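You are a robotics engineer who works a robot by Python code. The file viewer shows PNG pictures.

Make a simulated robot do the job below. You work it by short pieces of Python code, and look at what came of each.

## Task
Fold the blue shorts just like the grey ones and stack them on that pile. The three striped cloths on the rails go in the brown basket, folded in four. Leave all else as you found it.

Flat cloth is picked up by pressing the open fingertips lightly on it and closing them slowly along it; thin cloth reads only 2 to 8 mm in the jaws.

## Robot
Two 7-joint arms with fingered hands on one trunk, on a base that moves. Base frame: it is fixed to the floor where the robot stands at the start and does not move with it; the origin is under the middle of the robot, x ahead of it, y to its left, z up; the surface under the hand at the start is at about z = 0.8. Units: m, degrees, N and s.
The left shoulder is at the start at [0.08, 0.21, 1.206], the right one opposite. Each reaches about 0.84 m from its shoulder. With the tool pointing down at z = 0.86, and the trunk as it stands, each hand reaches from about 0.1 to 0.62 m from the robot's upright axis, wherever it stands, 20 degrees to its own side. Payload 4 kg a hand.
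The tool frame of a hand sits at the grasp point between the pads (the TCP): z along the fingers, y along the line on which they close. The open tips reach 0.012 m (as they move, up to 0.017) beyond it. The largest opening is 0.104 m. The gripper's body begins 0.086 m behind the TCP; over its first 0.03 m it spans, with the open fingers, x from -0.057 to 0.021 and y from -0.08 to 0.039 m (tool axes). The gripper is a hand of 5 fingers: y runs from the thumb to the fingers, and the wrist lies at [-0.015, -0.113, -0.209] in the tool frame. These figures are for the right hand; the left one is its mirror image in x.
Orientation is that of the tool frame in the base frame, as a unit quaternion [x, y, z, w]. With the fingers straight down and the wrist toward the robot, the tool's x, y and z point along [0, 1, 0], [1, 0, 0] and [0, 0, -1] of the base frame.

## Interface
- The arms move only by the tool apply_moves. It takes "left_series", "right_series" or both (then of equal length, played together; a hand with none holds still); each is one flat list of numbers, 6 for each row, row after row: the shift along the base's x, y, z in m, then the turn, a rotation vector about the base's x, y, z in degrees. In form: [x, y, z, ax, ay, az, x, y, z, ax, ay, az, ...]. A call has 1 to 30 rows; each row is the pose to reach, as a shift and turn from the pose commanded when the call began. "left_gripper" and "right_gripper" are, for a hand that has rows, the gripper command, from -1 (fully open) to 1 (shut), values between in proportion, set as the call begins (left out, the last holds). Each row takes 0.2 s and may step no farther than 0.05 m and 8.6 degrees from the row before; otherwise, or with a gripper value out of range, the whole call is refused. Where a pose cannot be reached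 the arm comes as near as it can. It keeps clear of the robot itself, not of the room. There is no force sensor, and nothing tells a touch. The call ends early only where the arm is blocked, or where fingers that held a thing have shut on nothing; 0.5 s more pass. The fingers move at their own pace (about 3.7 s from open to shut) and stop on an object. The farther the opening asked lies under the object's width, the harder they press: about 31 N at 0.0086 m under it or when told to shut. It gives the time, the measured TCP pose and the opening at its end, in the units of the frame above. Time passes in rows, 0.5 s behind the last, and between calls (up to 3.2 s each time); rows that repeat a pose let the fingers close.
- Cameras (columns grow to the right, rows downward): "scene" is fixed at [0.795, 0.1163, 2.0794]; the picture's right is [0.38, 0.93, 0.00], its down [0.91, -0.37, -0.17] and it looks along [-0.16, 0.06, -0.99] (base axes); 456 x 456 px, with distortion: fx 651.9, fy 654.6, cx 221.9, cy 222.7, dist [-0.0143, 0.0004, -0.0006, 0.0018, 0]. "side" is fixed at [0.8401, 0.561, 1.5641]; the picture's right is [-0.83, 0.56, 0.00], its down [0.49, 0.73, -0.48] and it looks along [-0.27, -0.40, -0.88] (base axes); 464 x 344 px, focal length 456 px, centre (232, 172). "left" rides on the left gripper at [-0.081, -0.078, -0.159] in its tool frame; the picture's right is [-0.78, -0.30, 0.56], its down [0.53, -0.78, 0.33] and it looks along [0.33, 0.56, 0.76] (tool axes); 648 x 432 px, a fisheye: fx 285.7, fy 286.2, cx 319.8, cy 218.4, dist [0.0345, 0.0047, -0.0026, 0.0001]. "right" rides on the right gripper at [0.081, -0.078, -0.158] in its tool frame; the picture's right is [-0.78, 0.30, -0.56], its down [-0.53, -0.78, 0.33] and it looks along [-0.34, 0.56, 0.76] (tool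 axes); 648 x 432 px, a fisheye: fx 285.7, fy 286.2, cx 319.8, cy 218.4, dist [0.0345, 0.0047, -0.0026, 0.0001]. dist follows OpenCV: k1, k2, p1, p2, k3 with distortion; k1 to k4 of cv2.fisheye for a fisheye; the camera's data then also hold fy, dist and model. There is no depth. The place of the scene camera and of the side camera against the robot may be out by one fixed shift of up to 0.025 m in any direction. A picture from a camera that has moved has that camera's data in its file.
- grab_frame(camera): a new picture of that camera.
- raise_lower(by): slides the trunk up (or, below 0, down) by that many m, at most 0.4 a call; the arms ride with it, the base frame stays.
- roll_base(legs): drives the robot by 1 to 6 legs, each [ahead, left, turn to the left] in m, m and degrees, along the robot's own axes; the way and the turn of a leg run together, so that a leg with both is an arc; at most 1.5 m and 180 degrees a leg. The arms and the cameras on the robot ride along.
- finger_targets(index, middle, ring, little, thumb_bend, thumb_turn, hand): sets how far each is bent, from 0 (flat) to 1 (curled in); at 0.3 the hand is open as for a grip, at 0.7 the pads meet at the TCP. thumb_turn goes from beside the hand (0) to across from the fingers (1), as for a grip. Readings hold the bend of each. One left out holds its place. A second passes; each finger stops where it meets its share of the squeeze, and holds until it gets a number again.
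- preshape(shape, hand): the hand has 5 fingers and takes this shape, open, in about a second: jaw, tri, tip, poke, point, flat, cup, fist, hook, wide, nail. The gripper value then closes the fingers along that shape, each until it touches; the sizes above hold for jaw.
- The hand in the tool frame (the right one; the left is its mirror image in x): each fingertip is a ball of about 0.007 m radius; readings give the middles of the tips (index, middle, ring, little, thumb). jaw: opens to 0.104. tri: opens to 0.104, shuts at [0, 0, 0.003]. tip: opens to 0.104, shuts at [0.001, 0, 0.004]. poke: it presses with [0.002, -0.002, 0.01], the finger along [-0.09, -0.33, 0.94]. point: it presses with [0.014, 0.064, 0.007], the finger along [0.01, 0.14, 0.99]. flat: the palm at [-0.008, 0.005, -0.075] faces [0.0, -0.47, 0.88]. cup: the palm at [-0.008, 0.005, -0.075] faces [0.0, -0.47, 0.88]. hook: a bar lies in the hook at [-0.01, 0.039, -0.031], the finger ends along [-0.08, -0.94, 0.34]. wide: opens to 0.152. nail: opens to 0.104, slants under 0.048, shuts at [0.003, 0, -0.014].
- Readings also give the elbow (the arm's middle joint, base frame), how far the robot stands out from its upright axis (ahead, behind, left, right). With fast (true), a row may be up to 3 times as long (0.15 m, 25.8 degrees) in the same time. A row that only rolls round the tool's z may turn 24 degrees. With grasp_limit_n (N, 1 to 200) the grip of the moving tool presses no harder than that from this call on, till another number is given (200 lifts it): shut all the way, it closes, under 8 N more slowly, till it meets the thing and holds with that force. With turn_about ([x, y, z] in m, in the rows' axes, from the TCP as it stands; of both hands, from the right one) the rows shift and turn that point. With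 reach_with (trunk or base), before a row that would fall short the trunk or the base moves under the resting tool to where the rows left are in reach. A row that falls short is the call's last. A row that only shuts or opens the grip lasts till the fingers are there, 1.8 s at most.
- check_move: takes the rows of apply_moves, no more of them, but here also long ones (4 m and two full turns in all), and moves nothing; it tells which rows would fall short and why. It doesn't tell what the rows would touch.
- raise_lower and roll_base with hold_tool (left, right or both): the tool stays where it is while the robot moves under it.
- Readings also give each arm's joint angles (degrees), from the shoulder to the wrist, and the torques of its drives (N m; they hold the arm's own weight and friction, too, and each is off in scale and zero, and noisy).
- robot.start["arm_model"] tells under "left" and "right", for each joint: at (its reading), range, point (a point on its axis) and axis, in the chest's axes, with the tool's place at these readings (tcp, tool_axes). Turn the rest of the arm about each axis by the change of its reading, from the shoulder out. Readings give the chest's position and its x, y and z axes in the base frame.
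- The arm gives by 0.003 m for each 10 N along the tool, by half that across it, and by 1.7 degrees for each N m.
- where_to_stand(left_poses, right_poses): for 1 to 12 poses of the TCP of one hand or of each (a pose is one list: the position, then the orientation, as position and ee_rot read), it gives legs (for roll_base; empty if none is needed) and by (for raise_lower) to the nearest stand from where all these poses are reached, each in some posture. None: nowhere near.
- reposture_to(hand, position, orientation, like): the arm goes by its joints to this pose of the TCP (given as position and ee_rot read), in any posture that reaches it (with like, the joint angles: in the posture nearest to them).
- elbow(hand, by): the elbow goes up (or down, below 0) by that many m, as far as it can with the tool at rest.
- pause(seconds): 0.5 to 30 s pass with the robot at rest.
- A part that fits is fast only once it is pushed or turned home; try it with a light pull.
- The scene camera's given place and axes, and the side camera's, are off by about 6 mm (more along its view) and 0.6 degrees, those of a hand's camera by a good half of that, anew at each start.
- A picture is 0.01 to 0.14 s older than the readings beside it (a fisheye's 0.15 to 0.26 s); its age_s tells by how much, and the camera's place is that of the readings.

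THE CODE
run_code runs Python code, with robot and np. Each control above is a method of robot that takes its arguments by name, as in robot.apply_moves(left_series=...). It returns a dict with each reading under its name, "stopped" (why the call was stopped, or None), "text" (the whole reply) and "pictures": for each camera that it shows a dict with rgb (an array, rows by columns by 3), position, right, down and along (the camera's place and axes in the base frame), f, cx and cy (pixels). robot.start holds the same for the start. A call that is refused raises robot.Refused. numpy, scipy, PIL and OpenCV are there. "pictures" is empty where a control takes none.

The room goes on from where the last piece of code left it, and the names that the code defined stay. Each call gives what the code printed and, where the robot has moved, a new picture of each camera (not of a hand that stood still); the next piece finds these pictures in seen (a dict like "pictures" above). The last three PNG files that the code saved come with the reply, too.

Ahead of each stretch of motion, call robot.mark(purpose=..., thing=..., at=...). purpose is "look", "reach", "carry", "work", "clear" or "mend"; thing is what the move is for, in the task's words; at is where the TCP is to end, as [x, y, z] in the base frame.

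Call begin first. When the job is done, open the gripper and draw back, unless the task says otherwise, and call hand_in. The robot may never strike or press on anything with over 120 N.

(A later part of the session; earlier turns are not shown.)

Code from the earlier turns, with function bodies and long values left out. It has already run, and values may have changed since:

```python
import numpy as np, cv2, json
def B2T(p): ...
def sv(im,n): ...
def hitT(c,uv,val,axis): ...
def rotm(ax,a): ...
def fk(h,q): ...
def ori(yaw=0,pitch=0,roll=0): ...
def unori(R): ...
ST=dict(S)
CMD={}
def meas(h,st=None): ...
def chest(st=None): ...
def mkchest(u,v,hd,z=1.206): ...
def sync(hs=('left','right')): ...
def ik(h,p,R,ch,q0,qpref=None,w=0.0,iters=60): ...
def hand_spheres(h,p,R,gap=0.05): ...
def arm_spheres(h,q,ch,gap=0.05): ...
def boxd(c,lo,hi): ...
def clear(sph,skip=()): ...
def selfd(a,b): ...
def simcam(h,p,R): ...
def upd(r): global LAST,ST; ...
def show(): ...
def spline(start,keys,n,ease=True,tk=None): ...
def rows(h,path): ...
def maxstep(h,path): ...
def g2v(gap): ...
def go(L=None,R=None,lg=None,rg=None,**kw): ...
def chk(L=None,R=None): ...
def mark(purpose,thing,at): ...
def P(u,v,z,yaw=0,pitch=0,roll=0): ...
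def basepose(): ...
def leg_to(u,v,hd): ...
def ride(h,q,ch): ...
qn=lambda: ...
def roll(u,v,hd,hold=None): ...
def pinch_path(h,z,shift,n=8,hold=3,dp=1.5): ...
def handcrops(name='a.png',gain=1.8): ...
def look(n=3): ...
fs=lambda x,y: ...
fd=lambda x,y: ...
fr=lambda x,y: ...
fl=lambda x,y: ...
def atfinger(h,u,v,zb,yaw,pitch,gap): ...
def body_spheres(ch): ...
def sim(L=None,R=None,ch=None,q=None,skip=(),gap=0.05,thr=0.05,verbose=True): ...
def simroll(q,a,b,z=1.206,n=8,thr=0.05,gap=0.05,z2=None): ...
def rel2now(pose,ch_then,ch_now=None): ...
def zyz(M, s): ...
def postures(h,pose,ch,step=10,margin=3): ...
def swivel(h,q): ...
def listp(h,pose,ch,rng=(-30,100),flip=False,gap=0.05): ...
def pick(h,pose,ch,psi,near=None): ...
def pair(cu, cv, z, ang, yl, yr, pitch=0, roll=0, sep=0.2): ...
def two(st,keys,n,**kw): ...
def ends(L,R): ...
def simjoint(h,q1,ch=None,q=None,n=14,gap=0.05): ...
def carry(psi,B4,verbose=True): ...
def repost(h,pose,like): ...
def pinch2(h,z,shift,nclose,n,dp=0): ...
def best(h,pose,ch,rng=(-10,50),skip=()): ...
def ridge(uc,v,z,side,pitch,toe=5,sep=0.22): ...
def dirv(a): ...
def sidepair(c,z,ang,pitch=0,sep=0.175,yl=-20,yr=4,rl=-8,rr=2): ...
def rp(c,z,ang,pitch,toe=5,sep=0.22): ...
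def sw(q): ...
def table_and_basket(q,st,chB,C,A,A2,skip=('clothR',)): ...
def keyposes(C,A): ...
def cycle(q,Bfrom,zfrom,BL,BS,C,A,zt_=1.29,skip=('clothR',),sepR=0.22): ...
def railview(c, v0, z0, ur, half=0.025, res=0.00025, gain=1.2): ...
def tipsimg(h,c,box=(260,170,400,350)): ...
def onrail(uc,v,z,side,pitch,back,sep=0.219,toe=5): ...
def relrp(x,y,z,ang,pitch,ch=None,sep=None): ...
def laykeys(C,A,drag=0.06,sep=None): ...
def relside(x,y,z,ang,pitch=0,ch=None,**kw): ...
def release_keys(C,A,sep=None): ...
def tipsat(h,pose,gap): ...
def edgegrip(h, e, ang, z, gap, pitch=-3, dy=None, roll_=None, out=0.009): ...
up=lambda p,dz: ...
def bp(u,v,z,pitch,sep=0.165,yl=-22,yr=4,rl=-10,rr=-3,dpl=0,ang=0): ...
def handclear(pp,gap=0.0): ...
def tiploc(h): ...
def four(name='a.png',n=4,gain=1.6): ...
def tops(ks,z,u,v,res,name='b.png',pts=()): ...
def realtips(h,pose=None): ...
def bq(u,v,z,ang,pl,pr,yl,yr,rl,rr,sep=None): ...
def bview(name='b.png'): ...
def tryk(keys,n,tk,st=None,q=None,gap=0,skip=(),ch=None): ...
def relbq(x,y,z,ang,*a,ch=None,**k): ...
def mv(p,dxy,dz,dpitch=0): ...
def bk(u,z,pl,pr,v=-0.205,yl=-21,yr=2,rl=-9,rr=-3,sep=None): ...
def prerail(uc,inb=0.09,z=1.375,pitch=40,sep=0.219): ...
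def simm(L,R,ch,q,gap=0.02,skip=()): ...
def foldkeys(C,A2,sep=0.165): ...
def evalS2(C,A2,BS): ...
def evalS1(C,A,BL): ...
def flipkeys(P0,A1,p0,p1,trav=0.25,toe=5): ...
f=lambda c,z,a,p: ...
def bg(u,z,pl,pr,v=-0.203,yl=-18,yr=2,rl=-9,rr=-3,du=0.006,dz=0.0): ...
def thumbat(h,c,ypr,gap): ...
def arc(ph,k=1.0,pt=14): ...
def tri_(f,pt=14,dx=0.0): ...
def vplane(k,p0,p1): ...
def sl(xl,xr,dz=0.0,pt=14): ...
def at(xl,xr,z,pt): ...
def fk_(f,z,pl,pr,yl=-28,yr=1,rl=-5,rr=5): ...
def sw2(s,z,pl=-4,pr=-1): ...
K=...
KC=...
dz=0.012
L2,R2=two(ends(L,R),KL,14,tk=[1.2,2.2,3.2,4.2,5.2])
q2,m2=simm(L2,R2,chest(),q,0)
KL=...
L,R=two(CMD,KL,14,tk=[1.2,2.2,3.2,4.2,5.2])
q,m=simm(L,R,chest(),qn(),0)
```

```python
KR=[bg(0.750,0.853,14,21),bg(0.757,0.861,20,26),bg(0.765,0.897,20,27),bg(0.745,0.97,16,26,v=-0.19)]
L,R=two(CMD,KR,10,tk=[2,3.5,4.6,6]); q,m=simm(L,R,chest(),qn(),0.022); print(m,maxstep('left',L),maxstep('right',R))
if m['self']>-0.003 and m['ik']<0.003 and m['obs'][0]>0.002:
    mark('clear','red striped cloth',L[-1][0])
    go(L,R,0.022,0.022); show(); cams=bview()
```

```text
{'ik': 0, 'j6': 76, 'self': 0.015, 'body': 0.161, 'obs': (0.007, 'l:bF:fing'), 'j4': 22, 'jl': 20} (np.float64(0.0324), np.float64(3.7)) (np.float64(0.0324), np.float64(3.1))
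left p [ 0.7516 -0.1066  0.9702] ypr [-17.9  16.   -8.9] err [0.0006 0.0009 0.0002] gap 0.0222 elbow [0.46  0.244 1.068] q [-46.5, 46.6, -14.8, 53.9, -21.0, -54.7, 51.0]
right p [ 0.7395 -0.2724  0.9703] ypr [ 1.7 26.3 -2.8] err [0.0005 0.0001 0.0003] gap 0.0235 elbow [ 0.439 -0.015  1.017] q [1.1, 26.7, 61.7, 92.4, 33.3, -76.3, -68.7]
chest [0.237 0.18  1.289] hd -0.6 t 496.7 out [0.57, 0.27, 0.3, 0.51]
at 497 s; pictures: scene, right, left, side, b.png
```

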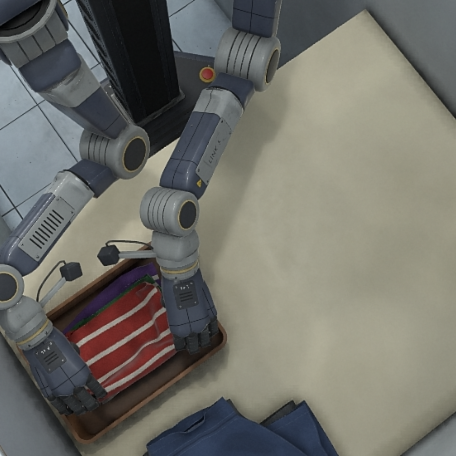

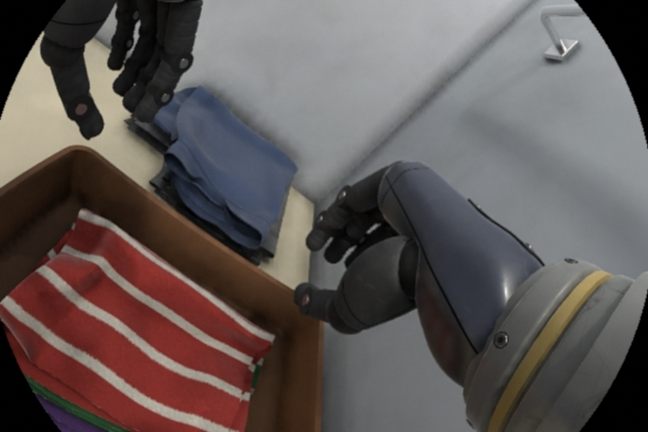

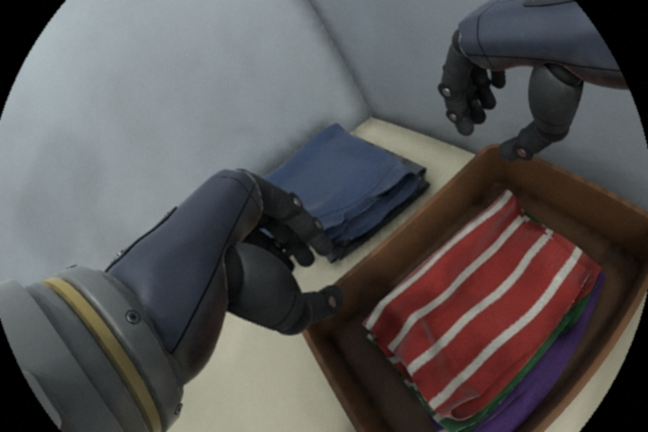

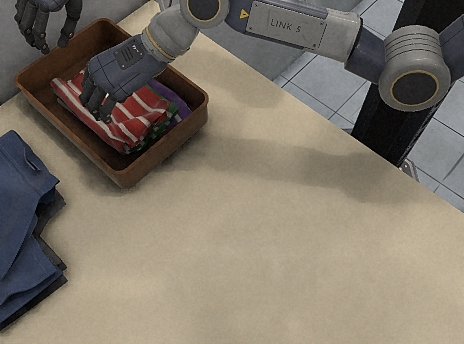

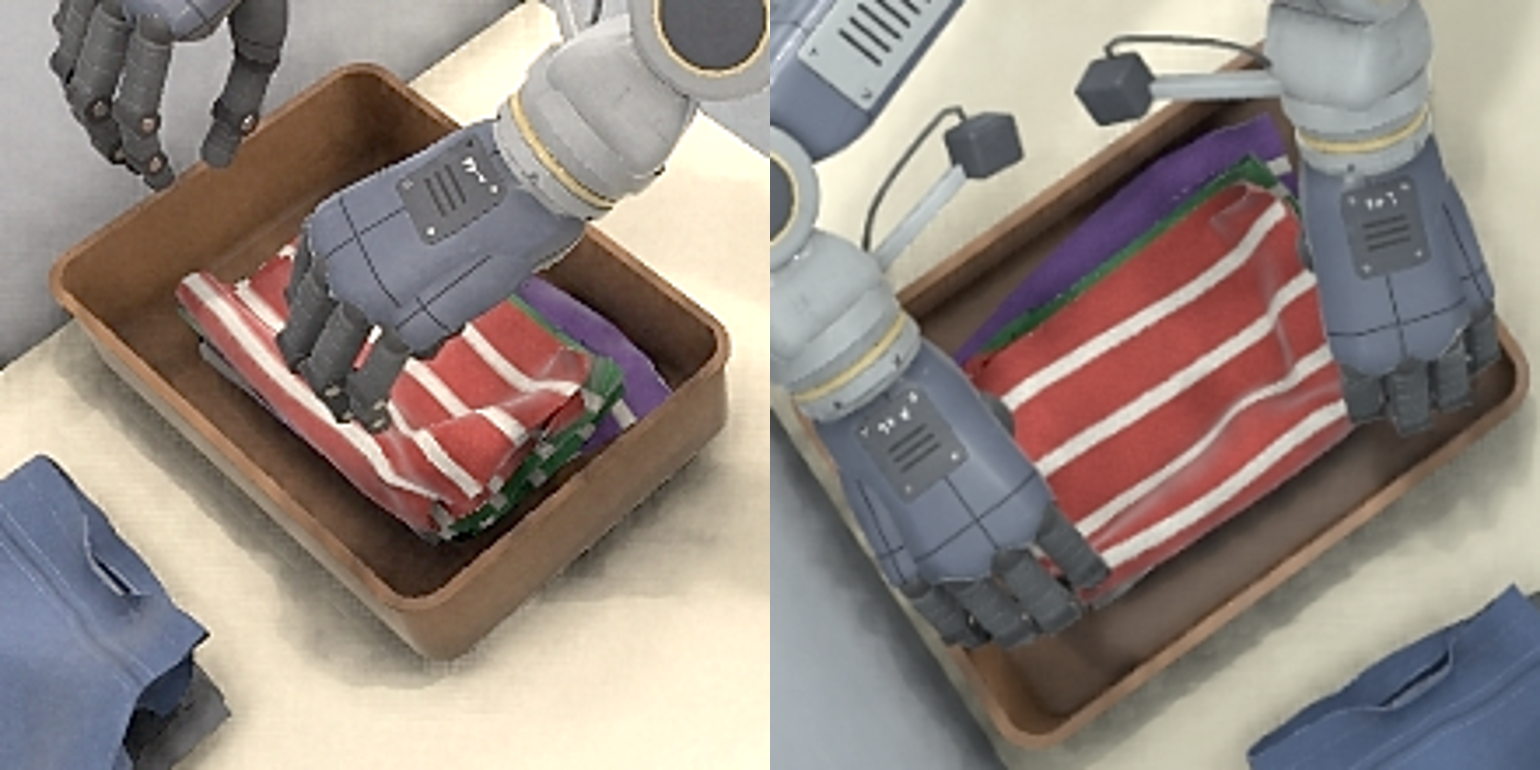

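```python
K=[(P(0.73,0.10,1.02,-16,14,-5),P(0.70,-0.13,1.02,4,20,0)),(P(0.68,0.34,1.03,-10,10,0),P(0.67,0.07,1.03,8,12,2))]
L,R=two(CMD,K,16,tk=[1,2]); q,m=simm(L,R,chest(),qn(),0.104); print(m,maxstep('left',L),maxstep('right',R))
if m['self']>0 and m['ik']<0.003 and m['obs'][0]>0.01:
    mark('clear','red striped cloth',L[-1][0])
    go(L,R,0.104,0.104); show(); cams=bview()
    tops(['scene','side'],0.83,(1.22,0.55),(0.12,-0.42),0.0008,name='a.png')
```

```text
{'ik': 0, 'j6': 88, 'self': 0.027, 'body': 0.111, 'obs': (0.056, 'r:wallR:wrist'), 'j4': 56, 'jl': 18} (np.float64(0.0454), np.float64(1.9)) (np.float64(0.0357), np.float64(1.9))
left p [0.6806 0.3401 1.0305] ypr [-9.9 10.1 -0.2] err [0.0006 0.0001 0.0005] gap 0.0985 elbow [0.339 0.387 0.99 ] q [-6.0, 8.1, 4.2, 127.3, 5.2, -88.5, -5.6]
right p [0.6705 0.0695 1.0299] ypr [ 8.  12.1  1.8] err [ 0.0005 -0.0005 -0.0001] gap 0.098 elbow [ 0.316 -0.001  0.99 ] q [-54.8, 7.6, 41.3, 127.8, -5.7, -84.1, 1.2]
chest [0.236 0.182 1.29 ] hd -0.6 t 501.1 out [0.52, 0.27, 0.28, 0.3]
at 502 s; pictures: scene, right, left, side, b.png, a.png
```

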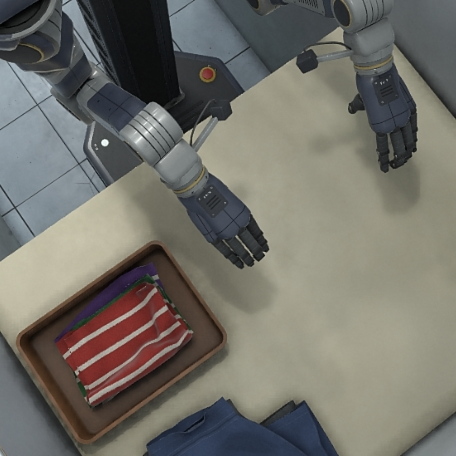

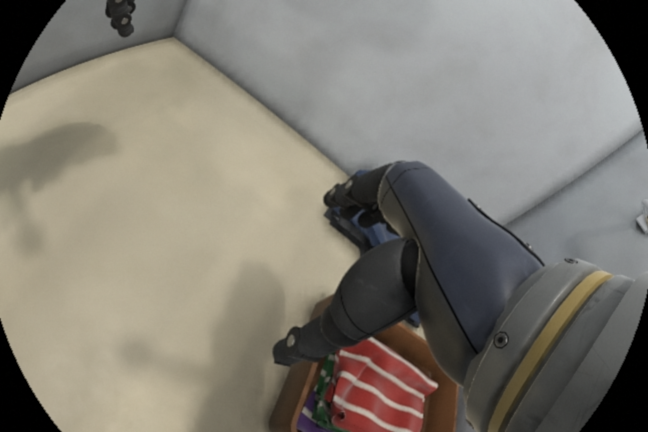

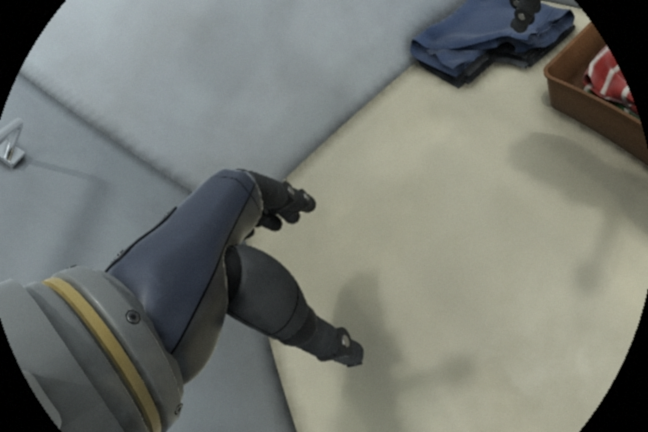

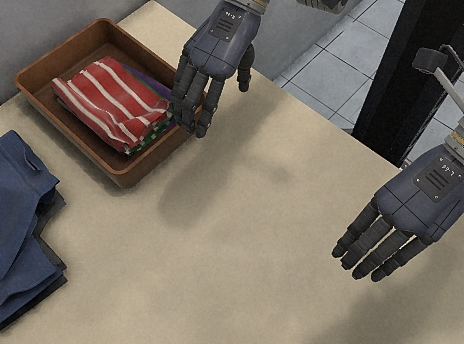

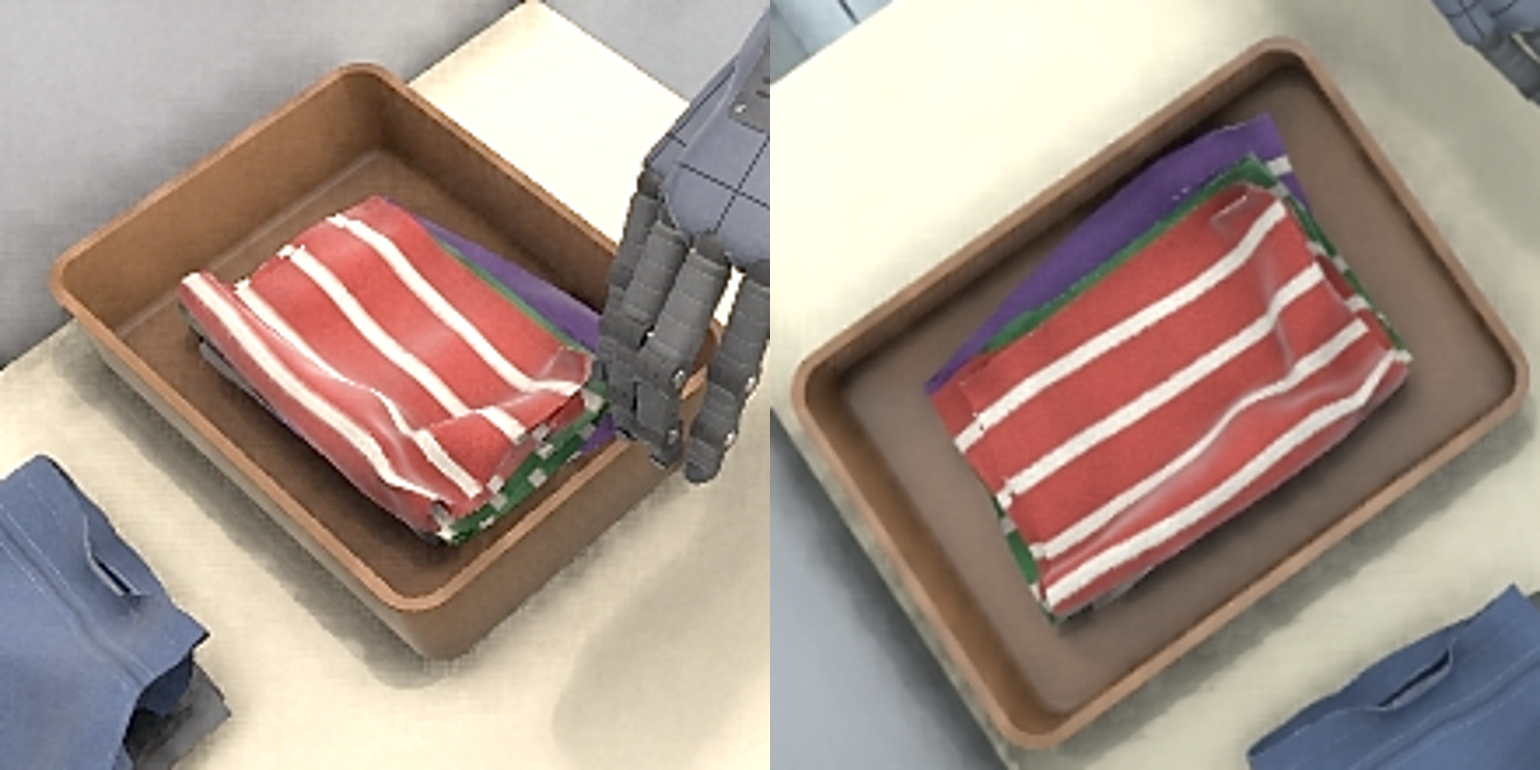

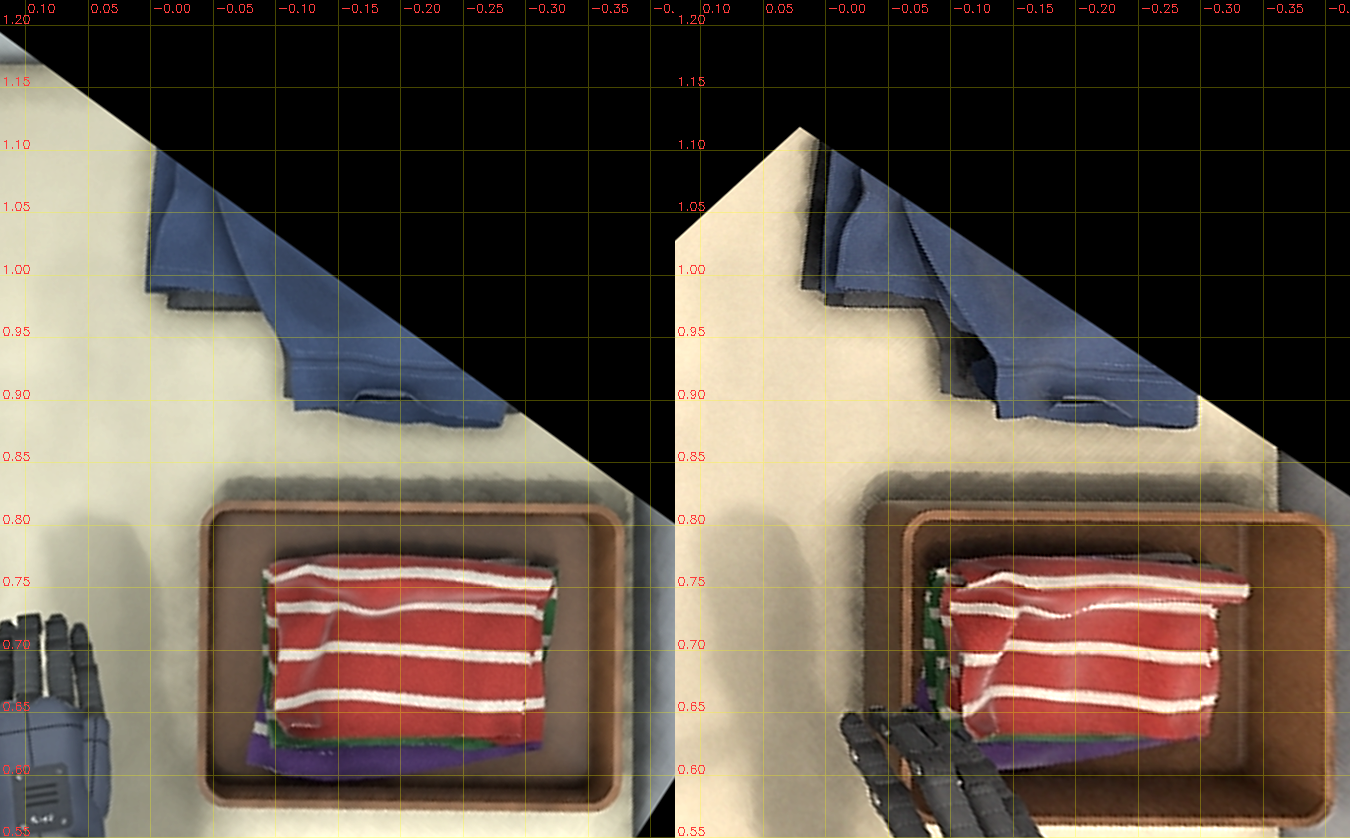

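```python
s0=robot.start['pictures']
sv(np.vstack([np.hstack([s0['scene']['rgb'],cams['scene']['rgb']]),np.hstack([s0['side']['rgb'][:,:456],cams['side']['rgb'][:,:456]])]).astype(np.uint8),'a.png')
```

```text
at 502 s; pictures: a.png
```

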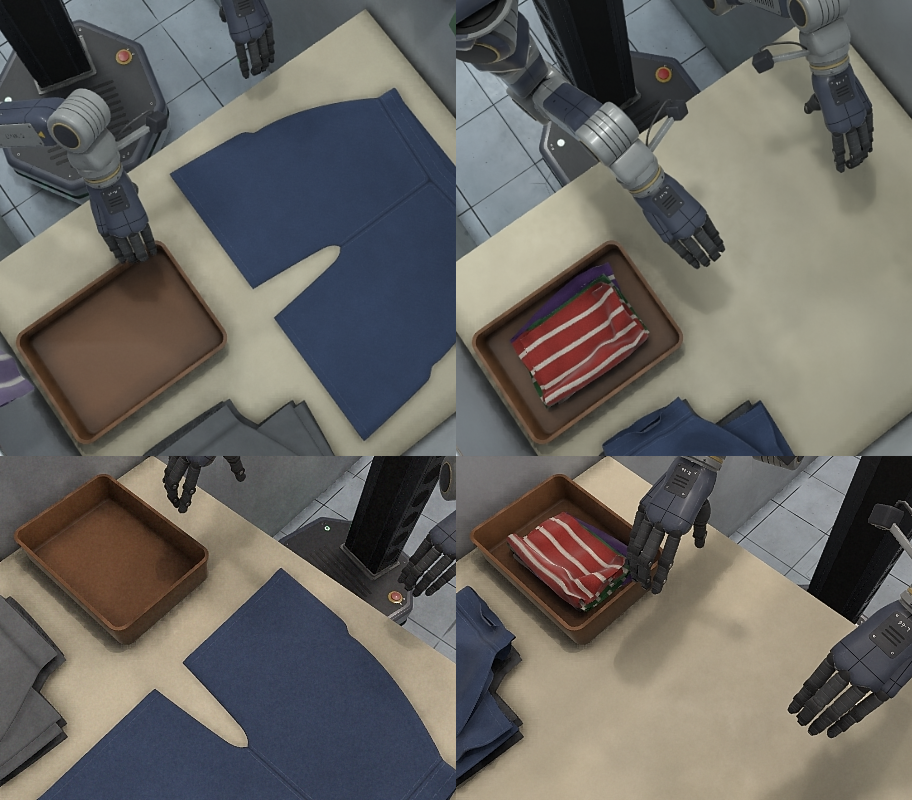

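Request:
hand_in()

```text
Handed in.
```

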